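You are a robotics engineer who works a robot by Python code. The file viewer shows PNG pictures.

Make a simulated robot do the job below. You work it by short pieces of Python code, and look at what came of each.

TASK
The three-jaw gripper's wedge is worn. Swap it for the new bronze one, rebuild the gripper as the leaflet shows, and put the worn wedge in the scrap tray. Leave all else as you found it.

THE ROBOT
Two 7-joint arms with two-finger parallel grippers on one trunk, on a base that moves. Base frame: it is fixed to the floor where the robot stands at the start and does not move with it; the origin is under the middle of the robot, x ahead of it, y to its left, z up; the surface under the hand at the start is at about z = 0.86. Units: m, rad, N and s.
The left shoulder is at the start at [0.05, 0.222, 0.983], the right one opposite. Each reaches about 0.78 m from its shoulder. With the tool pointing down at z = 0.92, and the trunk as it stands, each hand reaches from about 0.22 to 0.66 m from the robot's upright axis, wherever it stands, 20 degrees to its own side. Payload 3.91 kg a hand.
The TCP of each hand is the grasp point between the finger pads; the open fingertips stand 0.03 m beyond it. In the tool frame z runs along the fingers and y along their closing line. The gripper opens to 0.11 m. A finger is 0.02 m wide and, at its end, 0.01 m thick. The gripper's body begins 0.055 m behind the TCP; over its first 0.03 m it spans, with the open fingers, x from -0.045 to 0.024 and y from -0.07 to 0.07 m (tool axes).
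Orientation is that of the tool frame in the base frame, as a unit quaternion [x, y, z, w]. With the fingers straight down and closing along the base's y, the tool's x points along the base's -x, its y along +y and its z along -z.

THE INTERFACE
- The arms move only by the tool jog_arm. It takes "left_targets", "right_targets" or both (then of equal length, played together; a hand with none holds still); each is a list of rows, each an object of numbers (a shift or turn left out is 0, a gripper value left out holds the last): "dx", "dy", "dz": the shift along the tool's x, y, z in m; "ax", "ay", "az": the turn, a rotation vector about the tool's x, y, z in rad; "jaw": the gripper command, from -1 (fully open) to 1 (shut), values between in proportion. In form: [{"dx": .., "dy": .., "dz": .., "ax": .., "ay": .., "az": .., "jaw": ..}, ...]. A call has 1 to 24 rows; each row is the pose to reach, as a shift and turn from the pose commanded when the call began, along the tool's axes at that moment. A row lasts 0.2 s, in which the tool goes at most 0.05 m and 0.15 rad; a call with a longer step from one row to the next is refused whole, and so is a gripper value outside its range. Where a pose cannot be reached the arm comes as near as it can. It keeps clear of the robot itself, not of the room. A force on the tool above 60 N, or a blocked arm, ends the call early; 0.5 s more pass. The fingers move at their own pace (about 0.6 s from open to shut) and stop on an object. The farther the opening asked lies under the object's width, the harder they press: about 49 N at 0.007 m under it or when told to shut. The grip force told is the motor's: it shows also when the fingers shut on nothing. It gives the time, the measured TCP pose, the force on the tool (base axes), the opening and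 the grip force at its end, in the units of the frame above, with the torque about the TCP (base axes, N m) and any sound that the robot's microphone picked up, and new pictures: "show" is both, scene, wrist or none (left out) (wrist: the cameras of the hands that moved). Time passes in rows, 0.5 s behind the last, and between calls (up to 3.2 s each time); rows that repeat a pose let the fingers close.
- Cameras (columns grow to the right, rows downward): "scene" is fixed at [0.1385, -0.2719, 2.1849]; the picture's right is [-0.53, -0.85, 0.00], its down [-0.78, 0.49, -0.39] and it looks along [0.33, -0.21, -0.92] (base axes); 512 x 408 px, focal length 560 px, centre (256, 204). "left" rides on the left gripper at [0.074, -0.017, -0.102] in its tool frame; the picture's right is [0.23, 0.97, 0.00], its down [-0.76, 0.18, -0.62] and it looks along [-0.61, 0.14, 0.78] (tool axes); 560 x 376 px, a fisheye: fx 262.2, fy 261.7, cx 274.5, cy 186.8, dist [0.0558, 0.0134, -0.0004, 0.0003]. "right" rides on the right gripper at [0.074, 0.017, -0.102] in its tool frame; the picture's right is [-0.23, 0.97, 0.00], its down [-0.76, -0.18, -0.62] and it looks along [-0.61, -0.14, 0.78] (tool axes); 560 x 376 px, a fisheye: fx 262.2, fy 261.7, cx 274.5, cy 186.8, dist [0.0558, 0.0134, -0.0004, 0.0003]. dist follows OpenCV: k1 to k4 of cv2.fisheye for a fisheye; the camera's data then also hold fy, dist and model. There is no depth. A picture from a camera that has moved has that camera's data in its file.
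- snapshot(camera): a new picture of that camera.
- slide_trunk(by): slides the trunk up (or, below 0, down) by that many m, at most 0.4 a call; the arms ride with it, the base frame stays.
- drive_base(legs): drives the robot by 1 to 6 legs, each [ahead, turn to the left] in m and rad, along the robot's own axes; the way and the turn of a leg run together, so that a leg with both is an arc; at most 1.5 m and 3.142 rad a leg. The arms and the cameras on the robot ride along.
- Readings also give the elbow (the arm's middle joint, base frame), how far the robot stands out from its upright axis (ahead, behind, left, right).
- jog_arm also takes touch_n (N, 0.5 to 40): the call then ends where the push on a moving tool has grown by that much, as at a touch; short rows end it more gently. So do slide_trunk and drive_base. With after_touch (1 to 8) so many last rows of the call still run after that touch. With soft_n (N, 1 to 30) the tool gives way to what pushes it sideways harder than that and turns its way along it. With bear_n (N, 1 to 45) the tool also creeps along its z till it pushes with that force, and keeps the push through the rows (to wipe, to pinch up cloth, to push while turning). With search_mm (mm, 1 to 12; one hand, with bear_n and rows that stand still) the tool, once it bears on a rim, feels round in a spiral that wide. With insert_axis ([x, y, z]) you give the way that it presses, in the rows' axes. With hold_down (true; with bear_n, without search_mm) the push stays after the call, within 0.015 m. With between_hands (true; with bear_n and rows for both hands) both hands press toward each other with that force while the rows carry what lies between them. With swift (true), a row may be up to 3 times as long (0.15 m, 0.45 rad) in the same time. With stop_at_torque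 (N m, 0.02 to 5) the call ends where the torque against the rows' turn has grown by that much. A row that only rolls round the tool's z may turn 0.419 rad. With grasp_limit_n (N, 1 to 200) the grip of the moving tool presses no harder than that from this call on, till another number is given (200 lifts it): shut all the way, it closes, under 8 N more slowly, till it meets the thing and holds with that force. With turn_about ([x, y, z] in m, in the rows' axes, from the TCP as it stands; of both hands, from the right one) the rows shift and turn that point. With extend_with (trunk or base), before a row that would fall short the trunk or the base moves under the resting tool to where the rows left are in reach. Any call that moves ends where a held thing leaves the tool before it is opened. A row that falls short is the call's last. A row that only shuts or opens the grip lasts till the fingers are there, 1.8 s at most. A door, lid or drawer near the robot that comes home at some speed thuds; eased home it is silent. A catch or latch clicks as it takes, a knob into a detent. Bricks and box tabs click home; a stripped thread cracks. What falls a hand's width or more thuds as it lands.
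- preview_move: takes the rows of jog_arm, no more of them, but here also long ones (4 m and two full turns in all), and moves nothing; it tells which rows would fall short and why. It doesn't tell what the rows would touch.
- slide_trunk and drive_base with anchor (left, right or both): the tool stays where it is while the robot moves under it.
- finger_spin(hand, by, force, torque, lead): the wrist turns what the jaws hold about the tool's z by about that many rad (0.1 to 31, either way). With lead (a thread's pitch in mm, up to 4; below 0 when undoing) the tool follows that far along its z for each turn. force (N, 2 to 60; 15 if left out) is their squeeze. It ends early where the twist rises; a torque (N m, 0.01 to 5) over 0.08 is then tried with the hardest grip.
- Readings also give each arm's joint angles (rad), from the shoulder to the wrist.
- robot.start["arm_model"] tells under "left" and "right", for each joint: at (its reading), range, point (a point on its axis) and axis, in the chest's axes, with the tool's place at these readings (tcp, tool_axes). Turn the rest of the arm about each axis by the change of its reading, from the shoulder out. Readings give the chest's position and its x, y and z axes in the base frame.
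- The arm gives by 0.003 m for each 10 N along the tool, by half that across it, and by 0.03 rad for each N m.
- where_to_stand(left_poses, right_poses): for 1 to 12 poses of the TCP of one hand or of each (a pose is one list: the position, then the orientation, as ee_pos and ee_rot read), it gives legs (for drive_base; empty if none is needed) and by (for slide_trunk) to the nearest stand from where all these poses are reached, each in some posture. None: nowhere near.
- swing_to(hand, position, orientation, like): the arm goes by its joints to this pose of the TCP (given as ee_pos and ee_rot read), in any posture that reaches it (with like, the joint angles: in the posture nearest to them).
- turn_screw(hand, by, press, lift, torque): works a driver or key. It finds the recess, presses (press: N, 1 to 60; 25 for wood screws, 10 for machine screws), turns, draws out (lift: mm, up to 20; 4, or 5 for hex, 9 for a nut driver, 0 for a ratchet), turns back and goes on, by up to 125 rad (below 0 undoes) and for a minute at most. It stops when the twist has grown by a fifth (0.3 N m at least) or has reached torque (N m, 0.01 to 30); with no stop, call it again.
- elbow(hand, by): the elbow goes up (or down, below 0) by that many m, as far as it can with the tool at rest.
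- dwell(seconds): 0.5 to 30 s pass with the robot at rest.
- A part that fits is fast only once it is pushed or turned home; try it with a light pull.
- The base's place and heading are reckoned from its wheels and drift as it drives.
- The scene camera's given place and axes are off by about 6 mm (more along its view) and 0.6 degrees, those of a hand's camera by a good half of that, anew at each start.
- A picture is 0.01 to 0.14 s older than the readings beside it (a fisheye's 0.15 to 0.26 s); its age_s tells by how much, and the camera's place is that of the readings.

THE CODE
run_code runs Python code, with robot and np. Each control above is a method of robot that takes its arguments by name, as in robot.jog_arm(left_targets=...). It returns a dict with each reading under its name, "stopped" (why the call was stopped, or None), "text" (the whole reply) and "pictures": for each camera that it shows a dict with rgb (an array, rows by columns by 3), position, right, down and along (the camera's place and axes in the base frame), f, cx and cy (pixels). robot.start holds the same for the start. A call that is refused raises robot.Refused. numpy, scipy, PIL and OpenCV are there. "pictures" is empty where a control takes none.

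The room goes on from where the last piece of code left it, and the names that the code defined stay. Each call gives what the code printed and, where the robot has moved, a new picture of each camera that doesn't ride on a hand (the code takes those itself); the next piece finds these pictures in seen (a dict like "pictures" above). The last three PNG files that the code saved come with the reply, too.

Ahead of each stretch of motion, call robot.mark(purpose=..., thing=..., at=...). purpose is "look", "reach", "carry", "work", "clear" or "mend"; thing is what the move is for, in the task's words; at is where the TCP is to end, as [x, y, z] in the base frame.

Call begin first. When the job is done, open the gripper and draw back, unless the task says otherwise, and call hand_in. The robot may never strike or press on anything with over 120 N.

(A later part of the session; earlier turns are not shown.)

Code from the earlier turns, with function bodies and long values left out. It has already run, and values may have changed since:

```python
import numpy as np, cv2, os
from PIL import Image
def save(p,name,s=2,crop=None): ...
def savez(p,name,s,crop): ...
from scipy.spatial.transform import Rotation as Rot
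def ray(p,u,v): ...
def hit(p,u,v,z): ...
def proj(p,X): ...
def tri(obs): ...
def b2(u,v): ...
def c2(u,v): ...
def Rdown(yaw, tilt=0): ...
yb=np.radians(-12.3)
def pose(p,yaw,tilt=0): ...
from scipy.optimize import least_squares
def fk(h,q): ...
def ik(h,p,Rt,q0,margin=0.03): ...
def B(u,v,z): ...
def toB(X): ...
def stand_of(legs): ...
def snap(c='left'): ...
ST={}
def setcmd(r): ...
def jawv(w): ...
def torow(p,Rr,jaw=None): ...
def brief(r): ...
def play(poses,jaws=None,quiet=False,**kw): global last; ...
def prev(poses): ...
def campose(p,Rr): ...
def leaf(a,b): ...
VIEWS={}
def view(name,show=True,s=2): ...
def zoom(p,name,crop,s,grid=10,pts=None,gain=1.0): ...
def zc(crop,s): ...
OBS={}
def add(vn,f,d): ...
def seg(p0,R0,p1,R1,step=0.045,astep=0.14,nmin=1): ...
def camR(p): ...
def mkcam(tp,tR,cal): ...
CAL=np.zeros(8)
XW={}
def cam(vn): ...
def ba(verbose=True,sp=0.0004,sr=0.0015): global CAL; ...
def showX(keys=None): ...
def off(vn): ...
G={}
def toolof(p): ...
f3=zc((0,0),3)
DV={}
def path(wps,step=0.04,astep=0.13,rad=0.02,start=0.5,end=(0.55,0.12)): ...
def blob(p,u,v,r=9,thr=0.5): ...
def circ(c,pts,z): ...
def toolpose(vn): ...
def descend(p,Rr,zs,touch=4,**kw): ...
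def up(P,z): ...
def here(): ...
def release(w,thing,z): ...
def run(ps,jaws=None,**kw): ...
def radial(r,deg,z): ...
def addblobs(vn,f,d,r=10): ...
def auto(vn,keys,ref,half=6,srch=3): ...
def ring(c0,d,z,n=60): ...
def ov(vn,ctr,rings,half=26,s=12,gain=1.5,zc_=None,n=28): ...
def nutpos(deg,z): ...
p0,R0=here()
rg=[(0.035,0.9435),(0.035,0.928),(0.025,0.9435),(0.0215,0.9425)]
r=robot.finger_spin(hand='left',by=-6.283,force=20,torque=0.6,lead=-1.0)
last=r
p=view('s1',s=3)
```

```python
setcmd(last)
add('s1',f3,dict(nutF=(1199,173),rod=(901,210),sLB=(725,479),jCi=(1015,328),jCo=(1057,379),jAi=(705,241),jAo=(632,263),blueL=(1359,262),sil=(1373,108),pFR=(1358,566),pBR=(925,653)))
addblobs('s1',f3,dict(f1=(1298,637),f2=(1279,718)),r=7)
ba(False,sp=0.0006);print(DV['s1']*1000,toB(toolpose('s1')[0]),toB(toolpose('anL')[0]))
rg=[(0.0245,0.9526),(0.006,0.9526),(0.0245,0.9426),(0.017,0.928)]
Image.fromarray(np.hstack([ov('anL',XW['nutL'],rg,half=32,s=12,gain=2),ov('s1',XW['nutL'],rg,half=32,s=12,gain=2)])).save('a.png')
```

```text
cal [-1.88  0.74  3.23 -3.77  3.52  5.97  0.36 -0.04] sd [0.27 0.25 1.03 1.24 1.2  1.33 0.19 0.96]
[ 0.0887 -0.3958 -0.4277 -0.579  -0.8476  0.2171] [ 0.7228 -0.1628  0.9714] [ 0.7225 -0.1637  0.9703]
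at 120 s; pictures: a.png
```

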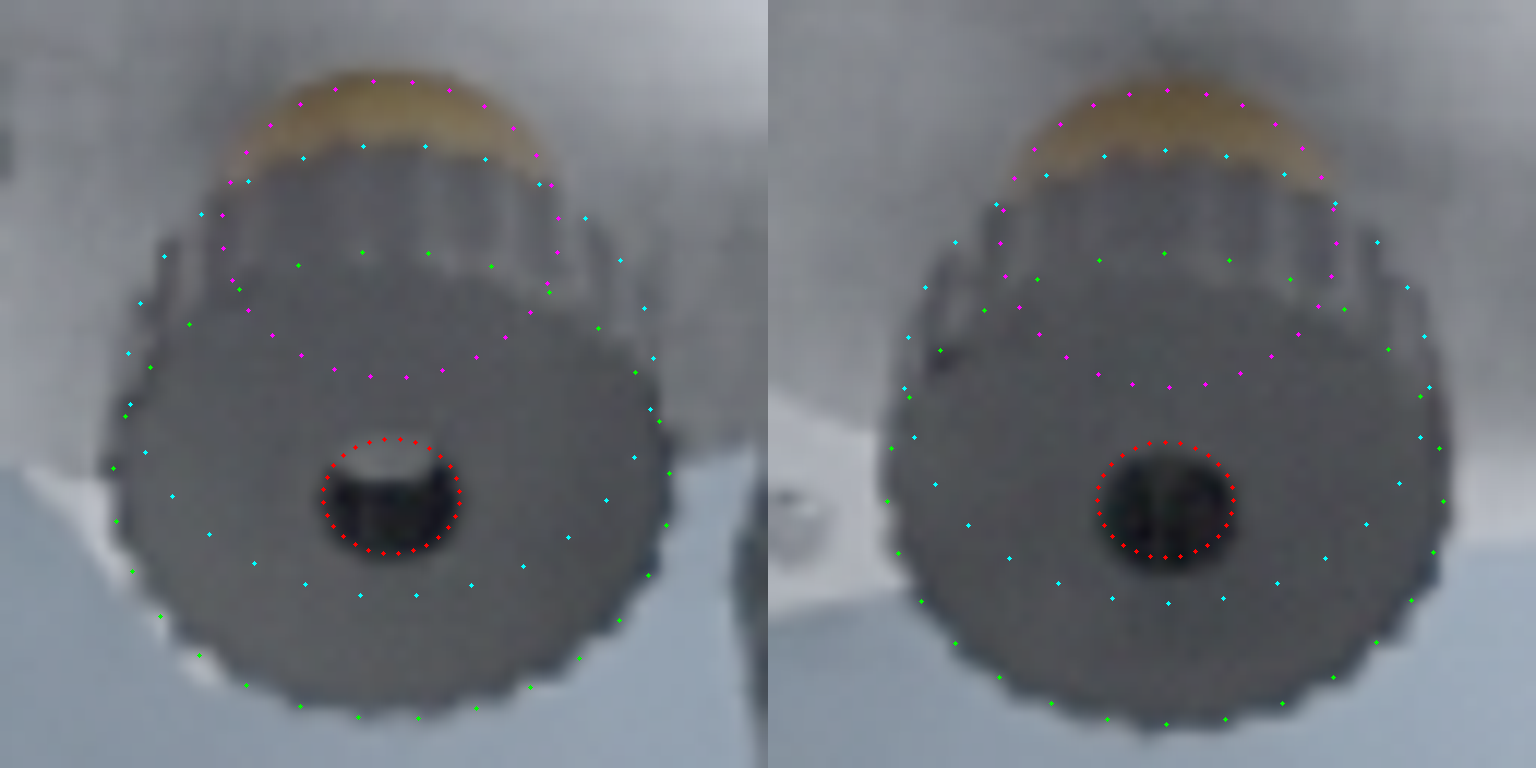

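```python
def roll(a,dz=0.0,dxy=(0,0),pre=None,post=0,jaw=None,maxr=0.41,**kw):
    """roll about tool z by a (>0 clockwise from above), rising by dz; pre: jaw value set in a first row"""
    global last
    n=int(np.ceil(abs(a)/maxr+0.6));w=np.ones(n);w[0]=0.8;w[-1]=0.6
    if n==1: w[:]=1
    s=np.cumsum(w)/w.sum();d=ST['R'].inv().apply(B(dxy[0],dxy[1],dz))
    rows=[] if pre is None else [dict(jaw=float(pre))]
    rows+=[dict(dx=float(d[0]*x),dy=float(d[1]*x),dz=float(d[2]*x),az=float(a*x)) for x in s]
    rows+=[dict(rows[-1]) for _ in range(post)]
    if jaw is not None: rows.append(dict(rows[-1],jaw=float(jaw)))
    r=robot.jog_arm(left_targets=rows,**kw);last=r
    if r['stopped']:
        Rm=Rot.from_quat(r['left_ee_rot']);y=Rm.apply([0,1,0]);ST['R']=Rdown(np.arctan2(-y[0],y[1]))
        ST['p']=np.array([ST['p'][0],ST['p'][1],r['left_ee_pos'][2]])
    else:
        ST['p']=ST['p']+B(dxy[0],dxy[1],dz);ST['R']=ST['R']*Rot.from_rotvec([0,0,a])
    return r
def yawdeg(): y=ST['R'].apply([0,1,0]);return np.degrees(np.arctan2(-y[0],y[1])-yb)
def b2(r):
    F=toB(np.array(r.get('left_mean force',r['left_wrist_force'])))
    print('t',r['time'],'z %.4f'%r['left_ee_pos'][2],'d',np.round(1000*toB(np.array(r['left_ee_pos'])-ST['p']),1),'F',np.round(F,1),'Tz',r['left_wrist_torque'][2],'gap',r['left_finger_gap'],r['left_grip_force'],'q',np.round(r['left_joint angles'],2),[l for l in r['text'].split('\n') if l.startswith(('heard','stopped'))])
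    return F
y=ST['R'].apply([0,1,0]);print(yawdeg(),(ST['R']*Rdown(np.arctan2(-y[0],y[1])).inv()).as_rotvec())
ST['R']=Rdown(np.arctan2(-y[0],y[1]));ST['p']=np.array([G['nL'][0][0],G['nL'][0][1],0.9716])
JO=jawv(0.031);JC=jawv(0.0243-0.004)
print(robot.preview_move(left_targets=[dict(az=a) for a in np.linspace(0.4,4.8,12)])['text'])
# jaws narrow first so that the tips pass the hub
r=play([(ST['p']+[0,0,0.003],ST['R'])],JO,grasp_limit_n=200,quiet=True)
r=roll(4.8,jaw=JC);b2(r)
```

```text
63.48298989944857 [-0.0045 -0.0044 -0.    ]
every row is in reach
t 125.2 z 0.9738 d [-1.2  1.  -0.8] F [-0.9 -1.2  0.6] Tz 0.03 gap 0.0247 28.7 q [ 1.3   1.06 -1.14  1.93  1.5  -1.79 -2.31] []
at 125 s; pictures: scene
```

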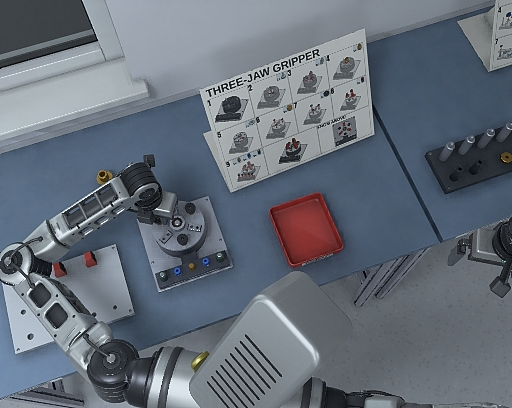

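```python
try:
    r=roll(-4.8,dz=0.0018,stop_at_torque=0.4)
except robot.Refused as e:
    print('refused',e)
else:
    b2(r);print(r['text'].split('\n')[-3:])
    p=view('s2',s=2);p['contact']=True
```

```text
t 128.2 z 0.9754 d [-0.8  0.  -1. ] F [-1.8  0.1 -3. ] Tz 0.0 gap 0.0246 27.9 q [ 1.23  1.03 -1.04  1.92  1.48 -1.84  2.49] []
['stands out: [0.471, 0.293, 0.54, 0.53]', 'chest position: [0.1815, -0.2294, 1.1369]', 'chest axes: [[0.7271, -0.6865, -0.0006], [0.6865, 0.7271, -0.0003], [0.0006, -0.0002, 1.0]]']
at 128 s; pictures: scene, s2.png
```

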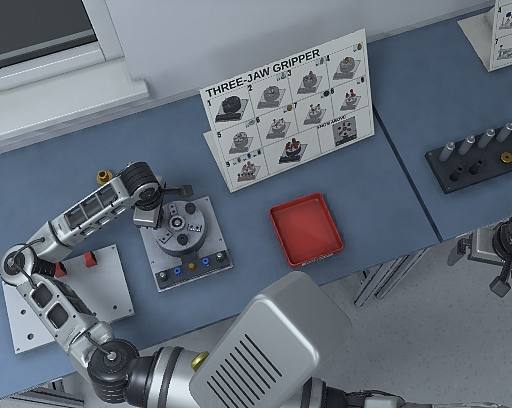

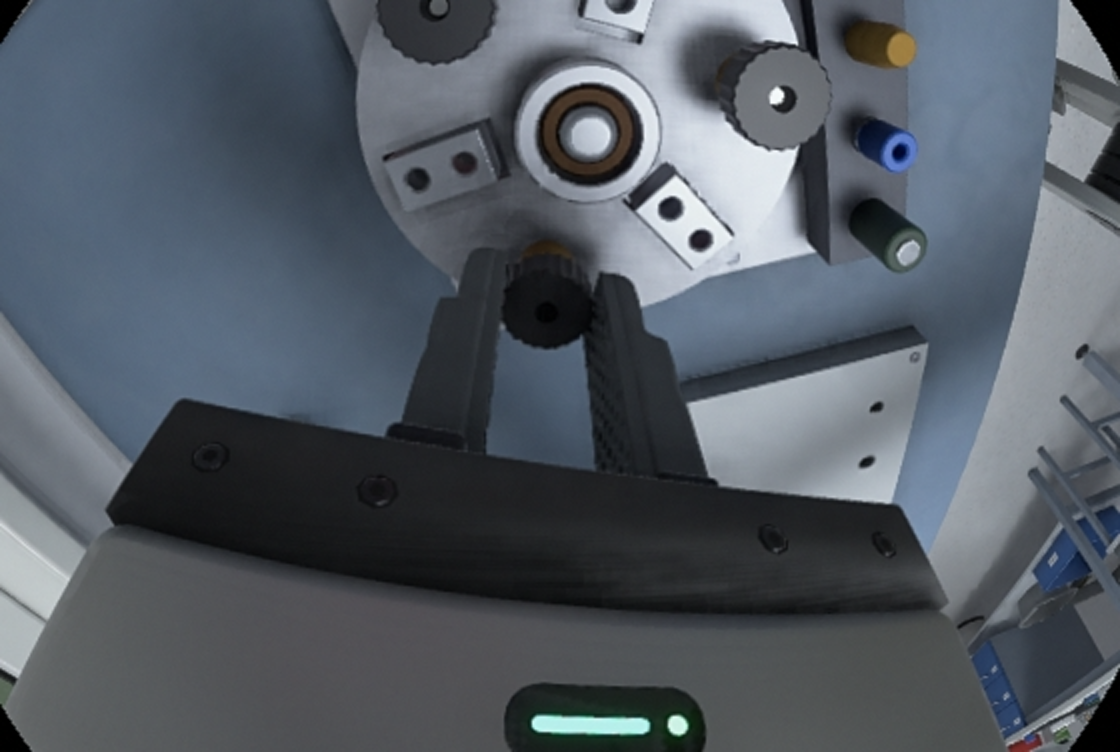

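```python
def unscrew(nmax,A=5.0,pull=0.0012,first_back=True,dxy=(0,0)):
    for i in range(nmax):
        if first_back or i>0:
            r=roll(A,dz=-pull,dxy=dxy,pre=JO,jaw=JC)
            if r['stopped']: b2(r);return 'stopped',i
            F0=toB(np.array(r['left_wrist_force']))
        r=roll(-A,dz=pull+0.001*A/6.283,stop_at_torque=0.5)
        F=b2(r)
        if r['stopped']: return 'stopped',i
        dxy=tuple(np.clip(F[:2]*0.0001,-0.0004,0.0004))
        if F[2]>-1.5: return 'free',i+1
    return 'held',nmax
print(unscrew(4,dxy=(-0.0002,0)))
p=view('s3',s=2);p['contact']=True
```

```text
t 135.9 z 0.9783 d [-0.8 -0.6  1.1] F [-0.2 -0.   0.3] Tz -0.01 gap 0.0245 28.6 q [ 1.23  1.03 -1.05  1.92  1.48 -1.83  2.48] []
('free', 1)
at 136 s; pictures: scene, s3.png
```

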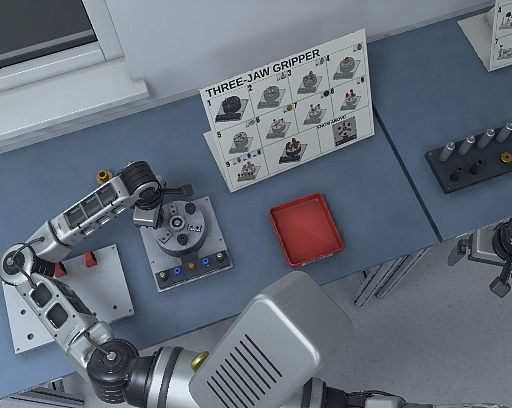

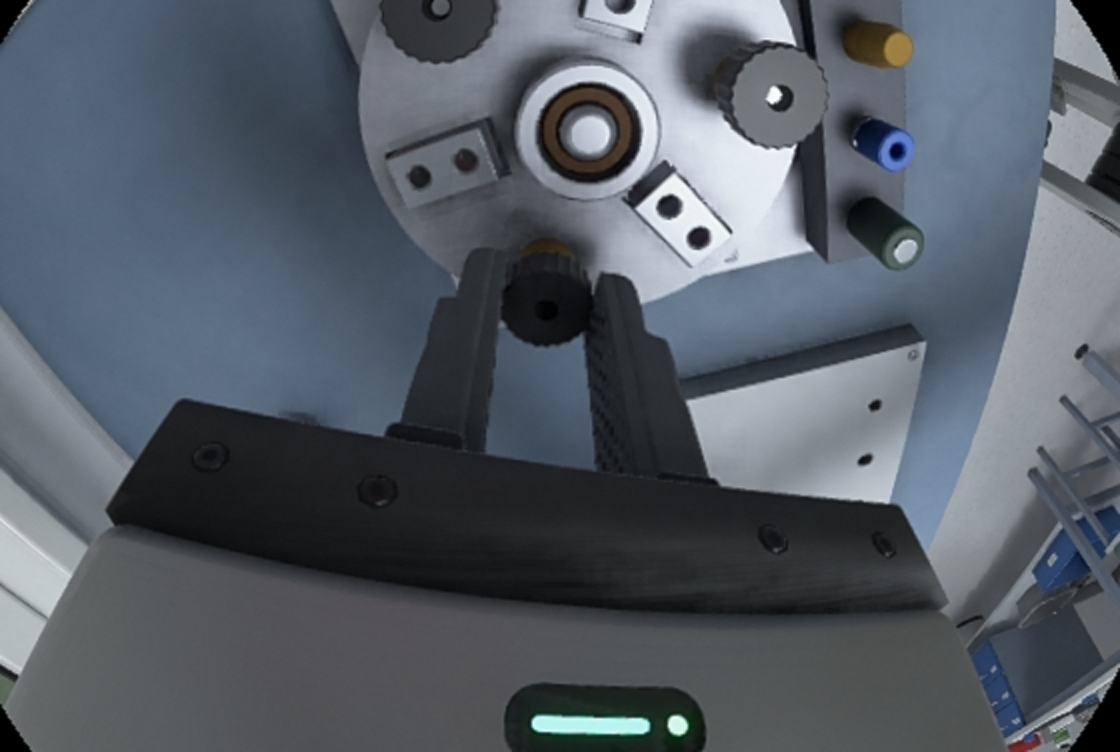

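```python
FREE={'nL':here()}
p0,R0=here()
robot.mark(purpose="carry",thing="black nut",at=B(0.635,-0.01,0.91).tolist())
r=descend(p0,R0,p0[2]+np.array([0.004,0.009,0.014,0.018,0.019]),touch=5)
p=view('s4',s=3)
```

```text
t 136.8 B [ 0.7223 -0.1637  0.9784] dcmd mm [-0.7 -0.6  0.5] drot [-0.004  0.003 -0.   ] F [ 0.6 -0.4 -0.5] T [0.01 0.13 0.  ] gap 0.0245 grip 29.0 stop stopped in row 2 (left hand): the force on the tool changed by as much
    ["left joints allow a turn about the tool's z of: [5.411, -0.524]"]
at 137 s; pictures: scene, s4.png
```

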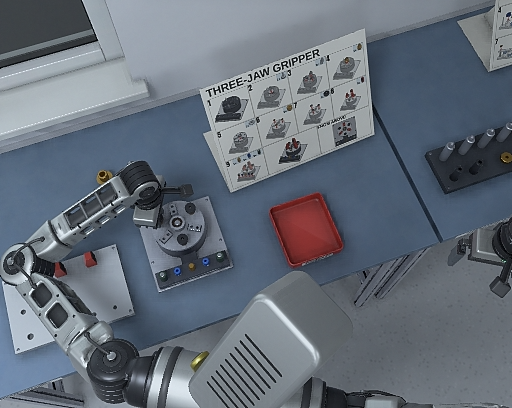

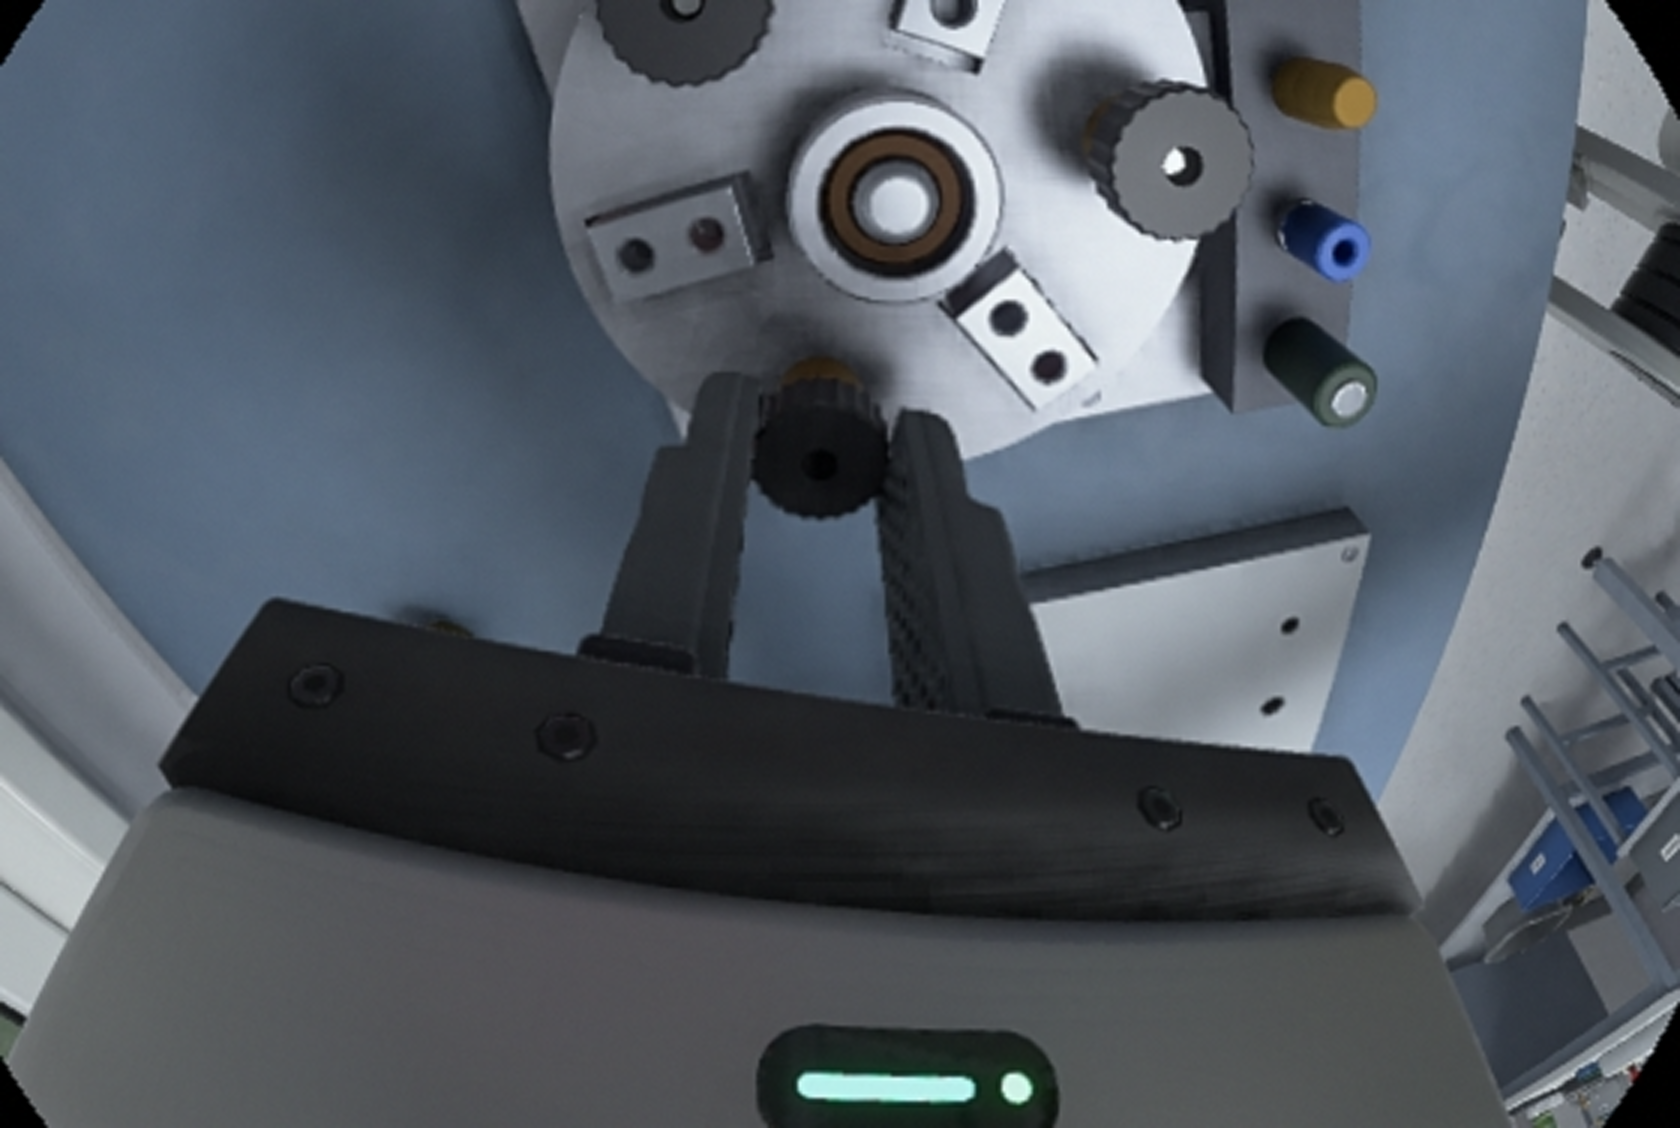

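```python
def track(vn,ref,keys,half=8,minc=0.7,srch=7,verbose=False):
    """find features of view ref in view vn by warping the patch through the level plane at the feature's height"""
    c=cam(vn);c0=cam(ref);g=VIEWS[vn]['rgb'].astype(np.float32);g0=VIEWS[ref]['rgb'].astype(np.float32);out={}
    for k in keys:
        if ref not in OBS.get(k,{}) or k not in XW: continue
        Xk=hit(c0,*OBS[k][ref],XW[k][2]);q=proj(c,Xk)
        if not(half<q[0]<559-half and half<q[1]<375-half): continue
        e=2.0;J=np.array([(proj(c0,hit(c,q[0]+dx,q[1]+dy,Xk[2]))-proj(c0,hit(c,q[0]-dx,q[1]-dy,Xk[2])))/(2*e) for dx,dy in ((e,0),(0,e))]).T
        s=4;a=np.arange(-half*s,half*s+1)/s;gx,gy=np.meshgrid(a,a)
        T=cv2.remap(g0,(OBS[k][ref][0]+J[0,0]*gx+J[0,1]*gy).astype(np.float32),(OBS[k][ref][1]+J[1,0]*gx+J[1,1]*gy).astype(np.float32),cv2.INTER_CUBIC,borderMode=cv2.BORDER_REPLICATE)
        a=np.arange(-(half+srch)*s,(half+srch)*s+1)/s;gx,gy=np.meshgrid(a,a)
        W=cv2.remap(g,(q[0]+gx).astype(np.float32),(q[1]+gy).astype(np.float32),cv2.INTER_CUBIC,borderMode=cv2.BORDER_REPLICATE)
        M=cv2.matchTemplate(W,T,cv2.TM_CCOEFF_NORMED);_,mx,_,loc=cv2.minMaxLoc(M)
        d=np.array(loc)/s-srch
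        if verbose: print(k,round(mx,2),d)
        if mx>minc and np.abs(d).max()<srch-0.1: out[k]=tuple(q+d)
    return out
def pnp(vn,obs,sp=0.001,sr=0.002):
    tp,tR=toolof(VIEWS[vn]);ks=list(obs);Xs=np.array([XW[k] for k in ks]);uv=np.array([obs[k] for k in ks])
    f=lambda d:np.r_[(proj(mkcam(tp+d[:3],Rot.from_rotvec(d[3:])*tR,CAL),Xs)-uv).ravel()/0.3,d[:3]/sp,d[3:]/sr]
    s=least_squares(f,np.zeros(6),x_scale=0.001,loss='soft_l1',f_scale=1.5);DV[vn]=s.x
    e=s.fun[:-6].reshape(-1,2)*0.3
    return len(ks),round(float(np.sqrt((e**2).mean())),2)
add('s1',f3,dict(greenL=(1362,411)))
ba(False,sp=0.0006);VIEWS['s4']['contact']=True
for vn in ('s1','s2','s3','s4'):
    o=track(vn,'s1',['nutF','rod','jCi','jCo','jAi','jAo','blueL','sil','pFR','f1','f2'],half=7);n=pnp(vn,o)
    tp,tR=toolpose(vn)
    print(vn,n,toB(tp),'cmd',toB(VIEWS[vn]['cp']),np.round((tR*VIEWS[vn]['cR'].inv()).as_rotvec(),4))
rg=[(0.0245,0.9526),(0.006,0.9526),(0.0245,0.9566),(0.006,0.9566)]
Image.fromarray(np.vstack([np.hstack([ov(v,XW['nutL'],rg,half=30,s=11,gain=2.2,zc_=0.948) for v in vv]) for vv in (('s1','s2'),('s3','s4'))])).save('a.png')
```

```text
cal [-1.88  0.74  3.23 -3.77  3.52  5.97  0.36 -0.04] sd [0.27 0.25 1.03 1.24 1.2  1.33 0.19 0.96]
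s1 (11, 0.12) [ 0.7229 -0.1628  0.9714] cmd [ 0.7233 -0.1631  0.9708] [-0.0073 -0.0041  0.3229]
s2 (6, 1.6) [ 0.7224 -0.1627  0.9753] cmd [ 0.7233 -0.1631  0.9764] [-0.0026  0.0023 -0.0326]
s3 (5, 0.26) [ 0.7227 -0.1628  0.9767] cmd [ 0.7231 -0.1631  0.9772] [-0.0042 -0.0013 -0.0455]
s4 (11, 0.13) [ 0.7229 -0.1629  0.9768] cmd [ 0.7231 -0.1631  0.9779] [-0.004   0.0009 -0.0016]
at 137 s; pictures: a.png
```

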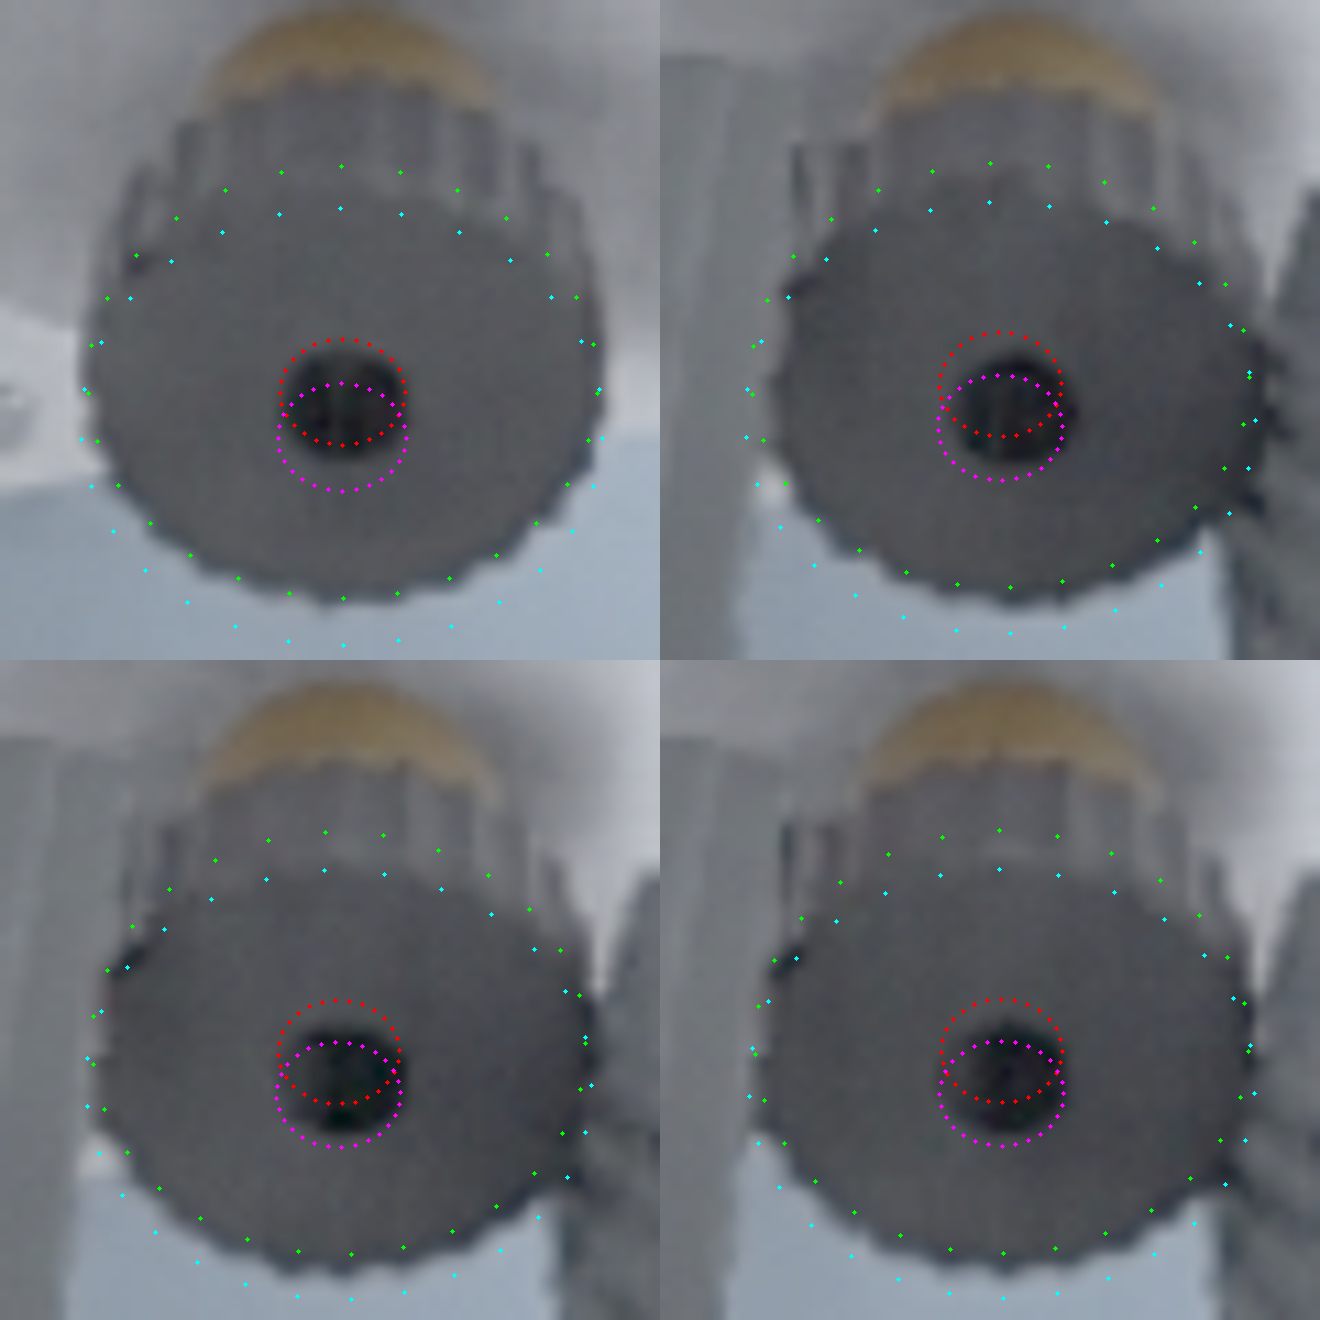

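```python
def roll(a,dz=0.0,dxy=(0,0),pre=None,tug=0.0,jaw=None,maxr=0.41,**kw):
    global last
    n=int(np.ceil(abs(a)/maxr+0.6));w=np.ones(n);w[0]=0.8;w[-1]=0.6
    s=np.cumsum(w)/w.sum();d=ST['R'].inv().apply(B(dxy[0],dxy[1],dz))
    rows=[] if pre is None else [dict(jaw=float(pre))]
    rows+=[dict(dx=float(d[0]*x),dy=float(d[1]*x),dz=float(d[2]*x),az=float(a*x)) for x in s]
    if tug: rows.append(dict(rows[-1],dz=rows[-1]['dz']-tug))
    if jaw is not None: rows.append(dict(rows[-1],jaw=float(jaw)))
    r=robot.jog_arm(left_targets=rows,**kw);last=r
    if r['stopped']:
        Rm=Rot.from_quat(r['left_ee_rot']);y=Rm.apply([0,1,0]);ST['R']=Rdown(np.arctan2(-y[0],y[1]))
        ST['p']=np.array([ST['p'][0],ST['p'][1],r['left_ee_pos'][2]])
    else:
        ST['p']=ST['p']+B(dxy[0],dxy[1],dz+tug);ST['R']=ST['R']*Rot.from_rotvec([0,0,a])
    return r
TURN={'nL':4.54+4.8+5.0}
def unscrew(key,nmax,A=5.0,tug=0.002,back=0.0,first_back=True,tug_from=0):
    dxy=(0,0)
    for i in range(nmax):
        if first_back or i>0:
            r=roll(A,dz=-back,dxy=dxy,pre=JO,jaw=JC)
            if r['stopped']: b2(r);return 'stopped',i
        t=tug if TURN[key]+A>=tug_from else 0
        r=roll(-A,dz=0.001*A/6.283,tug=t,stop_at_torque=0.6);back=t
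        F=b2(r)
        if r['stopped']: return 'stopped',i
        TURN[key]+=A
        dxy=tuple(np.clip(F[:2]*0.00008,-0.0003,0.0003))
        if t and F[2]>-1.6: return 'free',TURN[key]
    return 'held',TURN[key]
robot.mark(purpose="work",thing="black nut",at=ST['p'].tolist())
print(unscrew('nL',4,back=0.001))
p=view('s5',s=2);p['contact']=True
```

```text
t 144.7 z 0.9777 d [-0.3  0.6 -2. ] F [ 0.9 -0.4 -5. ] Tz -0.03 gap 0.0244 28.3 q [ 1.2   1.03 -1.02  1.92  1.47 -1.85  2.48] []
t 152.2 z 0.9779 d [ 0.5  0.5 -2.6] F [ 1.5  2.7 -4.5] Tz -0.02 gap 0.0244 28.3 q [ 1.2   1.02 -1.01  1.92  1.46 -1.86  2.49] []
t 160.0 z 0.9800 d [-1.  -0.7 -1.3] F [ 0.3 -0.8 -0.4] Tz 0.0 gap 0.025 28.7 q [ 1.2   1.02 -1.    1.92  1.47 -1.87  2.49] []
('free', 29.34)
at 160 s; pictures: scene, s5.png
```

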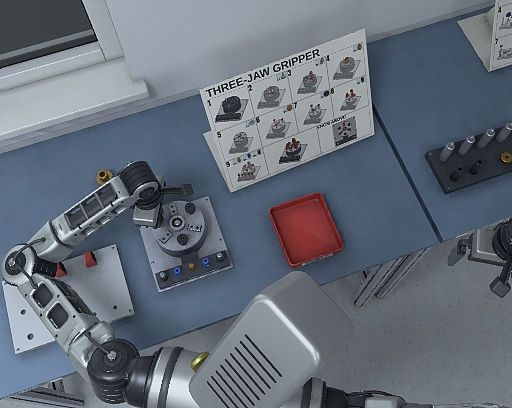

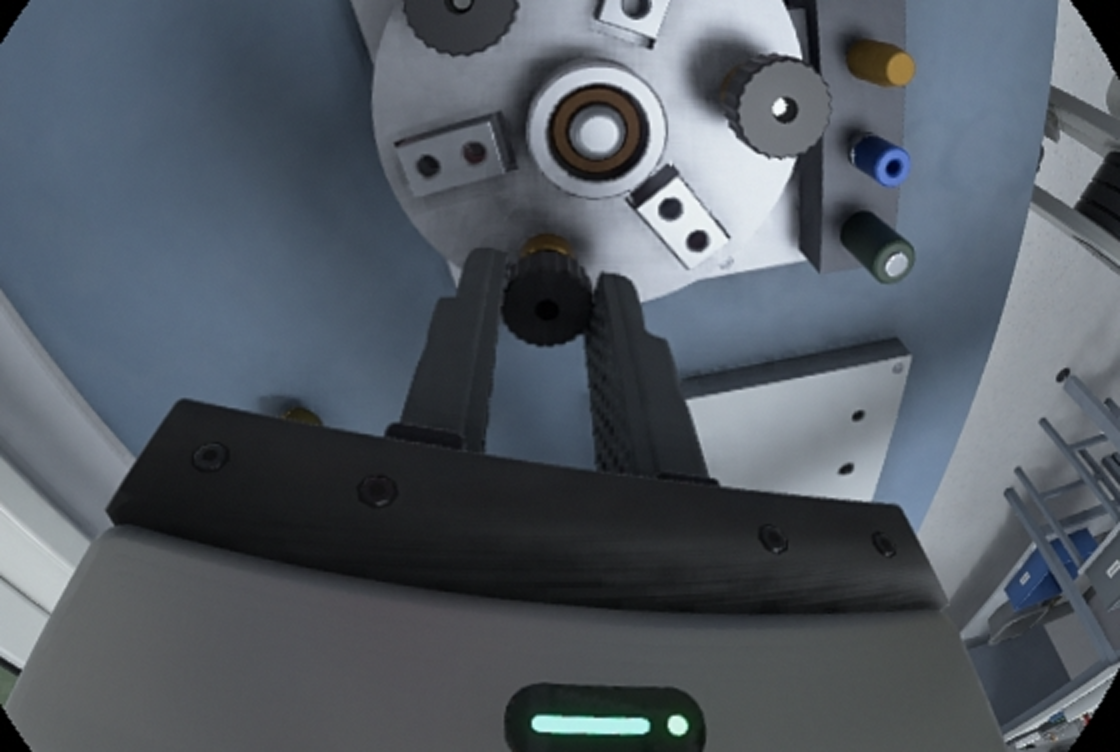

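```python
FREE={'nL':here()}
p0,R0=here()
robot.mark(purpose="carry",thing="black nut",at=B(0.632,-0.012,0.911).tolist())
r=descend(p0,R0,p0[2]+np.array([0.004,0.009,0.013,0.014]),touch=5)
if not r['stopped']:
    p=view('s6',False)
    NP={'nL':(B(0.632,0.072,0.911),R0)}
    ps=path([up(here(),1.0),(B(0.66,-0.06,0.99),R0),up(NP['nL'],0.96),up(NP['nL'],0.926)],rad=0.025)
    robot.mark(purpose="carry",thing="black nut",at=NP['nL'][0].tolist())
    r=run(ps);print(r['left_joint angles'],toB(np.array(r['left_elbow'])))
    p=view('s7',s=2);zoom(VIEWS['s6'],'a.png',(220,80,330,190),10,gain=1.6)
    savez(robot.snapshot(camera='scene')['pictures']['scene'],'b.png',14,(145,195,215,265))
```

```text
t 161.0 B [ 0.7224 -0.1629  0.9945] dcmd mm [-0.9  0.  -0.8] drot [-0.004 -0.006  0.004] F [-0.4 -0.4  0.2] T [-0.01 -0.   -0.03] gap 0.025 grip 29.1 stop None
    ["left joints allow a turn about the tool's z of: [5.411, -0.524]"]
t 163.5 B [0.6311 0.0725 0.9251] dcmd mm [-0.9  0.5 -0.9] drot [-0.003 -0.008  0.004] F [-0.3 -0.8 -0.1] T [-0.04  0.    0.  ] gap 0.025 grip 29.1 stop None
    ["left joints allow a turn about the tool's z of: [4.887, -1.047]"]
[1.103, 2.053, -1.361, 2.34, 1.574, -1.265, 1.963] [0.432  0.2675 1.1985]
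at 163 s; pictures: scene, s7.png, a.png, b.png
```

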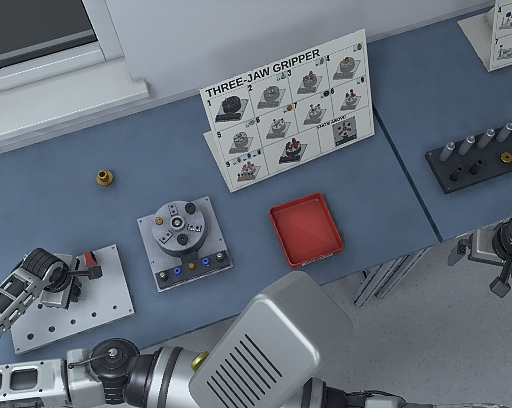

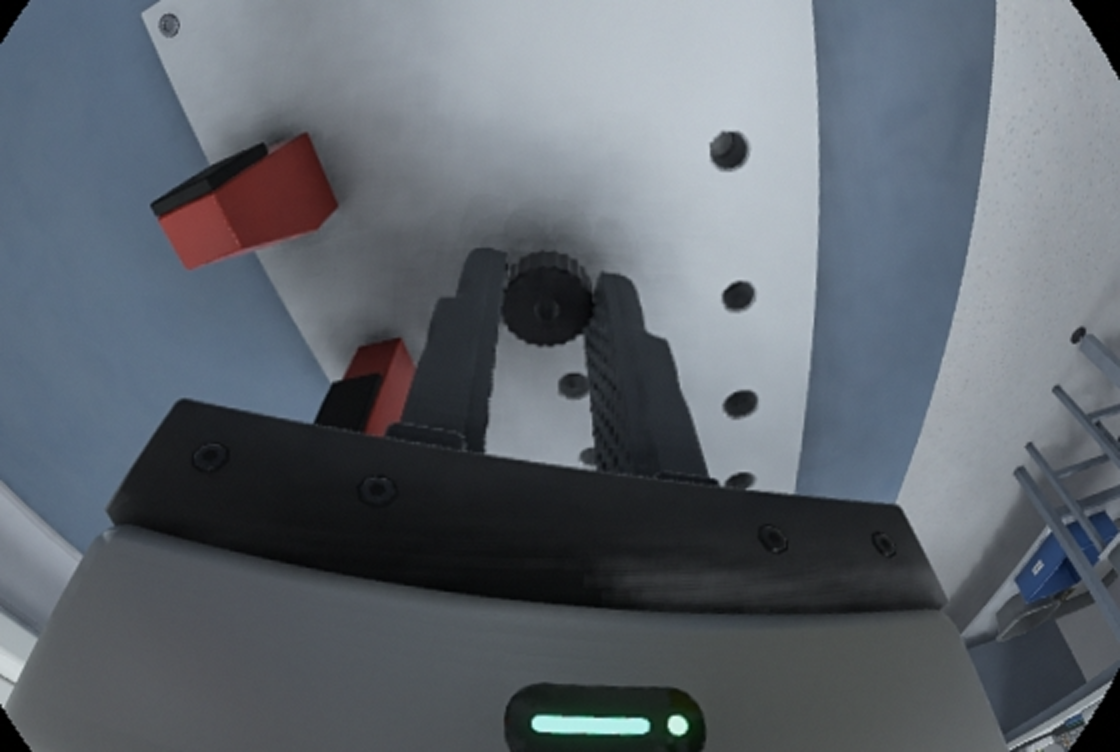

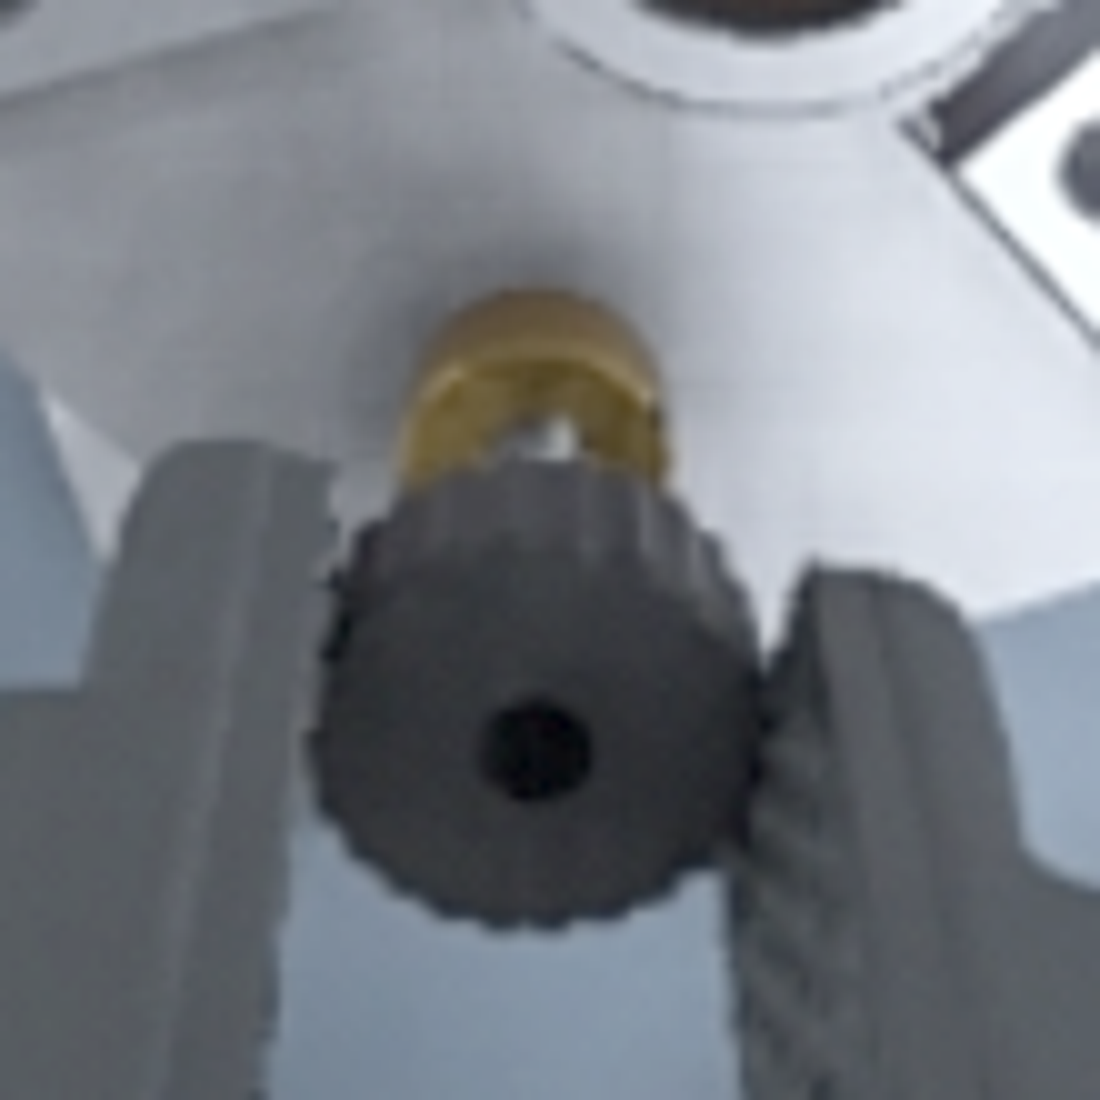

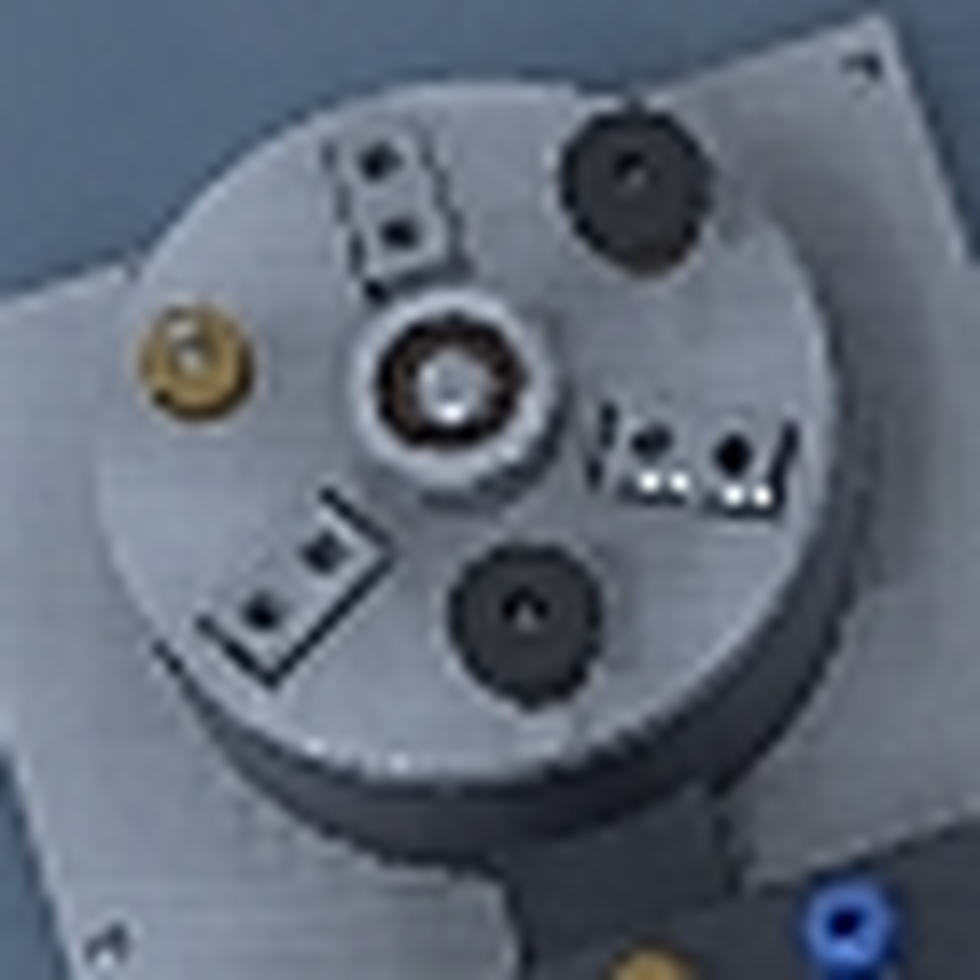

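```python
Rk=ST['R'];ST['R']=Rot.from_rotvec([-0.002,-0.005,0])*Rk
r=descend(NP['nL'][0],Rk,[0.920,0.915,0.911,0.908,0.905],touch=3)
p=view('s8',s=2);p['contact']=True
```

```text
t 164.8 B [0.6307 0.0712 0.9131] dcmd mm [-1.3 -0.8  0.5] drot [0.    0.    0.004] F [0.3 1.3 0.5] T [-0.02  0.03 -0.01] gap 0.025 grip 28.2 stop stopped in row 4 (left hand): the force on the tool changed by as much
    ["left joints allow a turn about the tool's z of: [4.887, -1.047]"]
at 165 s; pictures: scene, s8.png
```

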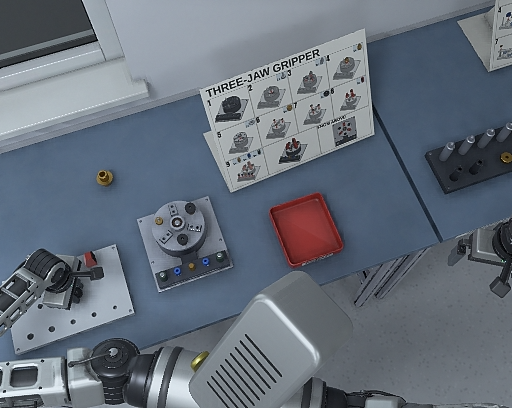

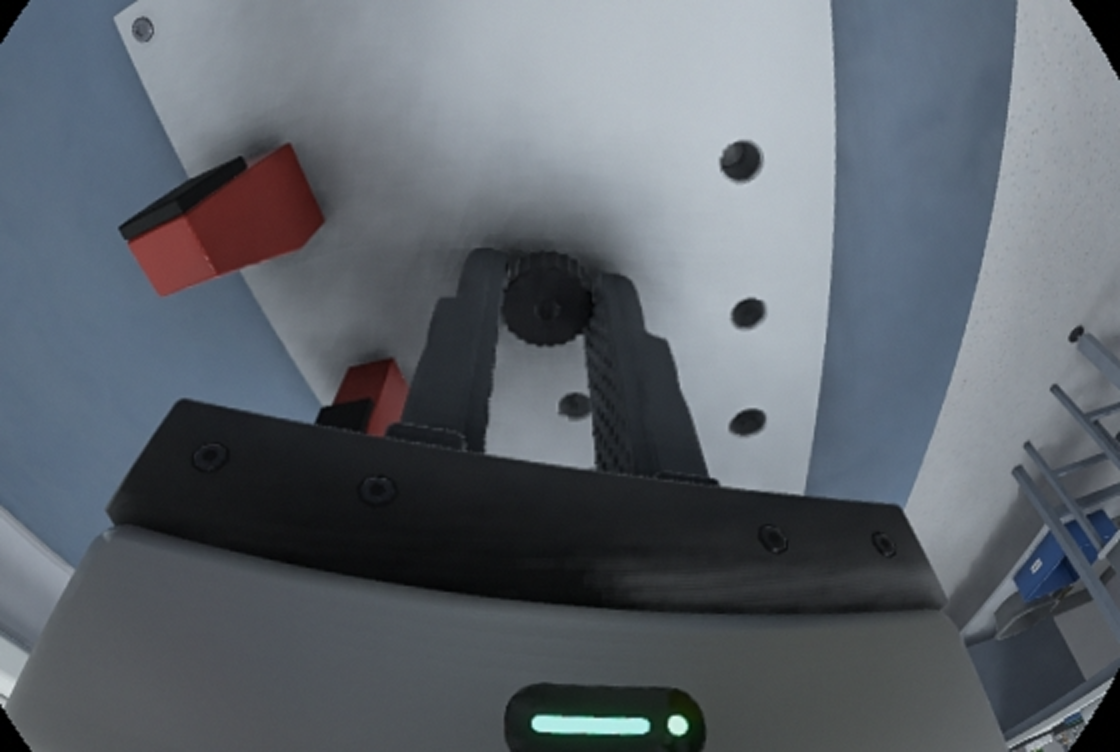

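```python
NP['nL']=here()
ST['yaw']=yawdeg();print(ST['yaw'])
def pathy(wps,step=0.04,astep=8.0,rad=0.025,start=0.5,end=(0.5,0.1)):
    Q=np.array([np.r_[toB(ST['p']),ST['yaw']]]+[list(w) for w in wps],float)
    pts=[Q[0]]
    def line(a,b):
        for s in np.linspace(0,1,60)[1:]: pts.append(a+(b-a)*s)
    cur=Q[0]
    for i in range(1,len(Q)-1):
        l0=np.linalg.norm((Q[i]-Q[i-1])[:3]);l1=np.linalg.norm((Q[i+1]-Q[i])[:3])
        a=Q[i]+(Q[i-1]-Q[i])*min(0.5,rad/max(l0,1e-6));b=Q[i]+(Q[i+1]-Q[i])*min(0.5,rad/max(l1,1e-6))
        line(cur,a)
        for s in np.linspace(0,1,30)[1:]: pts.append((1-s)**2*a+2*s*(1-s)*Q[i]+s*s*b)
        cur=b
    line(cur,Q[-1]);pts=np.array(pts);D=np.diff(pts,axis=0)
    c=np.r_[0,np.cumsum(np.maximum(np.linalg.norm(D[:,:3],axis=1)/step,np.abs(D[:,3])/astep))];c+=np.arange(len(c))*1e-9
    tot=c[-1];ends=[start] if start else [];n=max(0,int(np.ceil(tot-sum(ends)-sum(end))));w=np.array(ends+[1.0]*n+list(end));w=w/w.sum()*tot
    return [np.array([np.interp(s,c,pts[:,j]) for j in range(4)]) for s in np.cumsum(w)]
def rowsy(qs,jaws=None):
    if jaws is None or np.isscalar(jaws): jaws=[jaws]*len(qs)
    rows=[]
    for q,j in zip(qs,jaws):
        d=ST['R'].inv().apply(B(*q[:3])-ST['p']);row=dict(dx=float(d[0]),dy=float(d[1]),dz=float(d[2]),az=float(-np.radians(q[3]-ST['yaw'])))
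        if j is not None: row['jaw']=float(j)
        rows.append(row)
    return rows
def goy(wps,jaws=None,pre=None,check=True,astep=8.0,**kw):
    global last
    pk={k:kw.pop(k) for k in ('step','rad','start','end') if k in kw}
    qs=pathy(wps,astep=astep,**pk);rows=rowsy(qs,jaws)
    if check:
        t=robot.preview_move(left_targets=rows)['text']
        if 'every row' not in t: raise RuntimeError(t)
    if pre is not None: rows=[dict(jaw=float(pre))]+rows
    if astep>8.5: kw['swift']=True
    r=robot.jog_arm(left_targets=rows,**kw);last=r
    if r['stopped']: print(r['stopped']);brief(r);raise RuntimeError('stopped')
    ST['p']=B(*qs[-1][:3]);ST['yaw']=qs[-1][3];ST['R']=Rdown(yb+np.radians(ST['yaw']))
    brief(r);print('   q',r['left_joint angles'],'rows',len(rows));return r
_roll=roll
def roll(a,**kw):
    y0=ST['yaw'];r=_roll(a,**kw)
    t=y0-np.degrees(a);y=yawdeg()
    if r['stopped']:
        c=[y+360*k for k in (-2,-1,0,1,2)];mid=(y0+t)/2;ST['yaw']=min(c,key=lambda x:abs(x-mid))
    else: ST['yaw']=t
    return r
def cur(z=None,yaw=None): q=toB(ST['p']);return (q[0],q[1],q[2] if z is None else z,ST['yaw'] if yaw is None else yaw)
JA=jawv(0.034)
release(0.034,"black nut",0.95)
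robot.mark(purpose="reach",thing="black nut",at=B(0.6548,-0.2031,0.9745).tolist())
r=goy([cur(0.96),(0.645,-0.08,1.005,-80),(0.6548,-0.2031,1.005,-225),(0.6548,-0.2031,0.995,-225)],astep=22)
r=goy([cur(0.9745)],step=0.02,start=None)
p=view('anF',s=2)
```

```text
63.48298989944857
t 169.2 B [ 0.6546 -0.2036  0.9957] dcmd mm [-0.2 -0.5  0.7] drot [-0.005  0.003  0.006] F [-0.2 -0.6 -0.4] T [-0.01 -0.02 -0.02] gap 0.0337 grip 0.3 stop None
    ["left joints allow a turn about the tool's z of: [0.698, -5.236]"]
   q [1.403, 0.942, -1.203, 2.084, 1.6, -1.817, -2.25] rows 17
t 170.0 B [ 0.6545 -0.2044  0.976 ] dcmd mm [-0.3 -1.3  1.5] drot [-0.005  0.003  0.006] F [0.1 0.2 0.4] T [ 0.    0.   -0.01] gap 0.0337 grip 0.0 stop None
    ["left joints allow a turn about the tool's z of: [0.698, -5.236]"]
   q [1.361, 0.949, -1.223, 2.093, 1.555, -1.778, -2.258] rows 3
at 170 s; pictures: scene, anF.png
```

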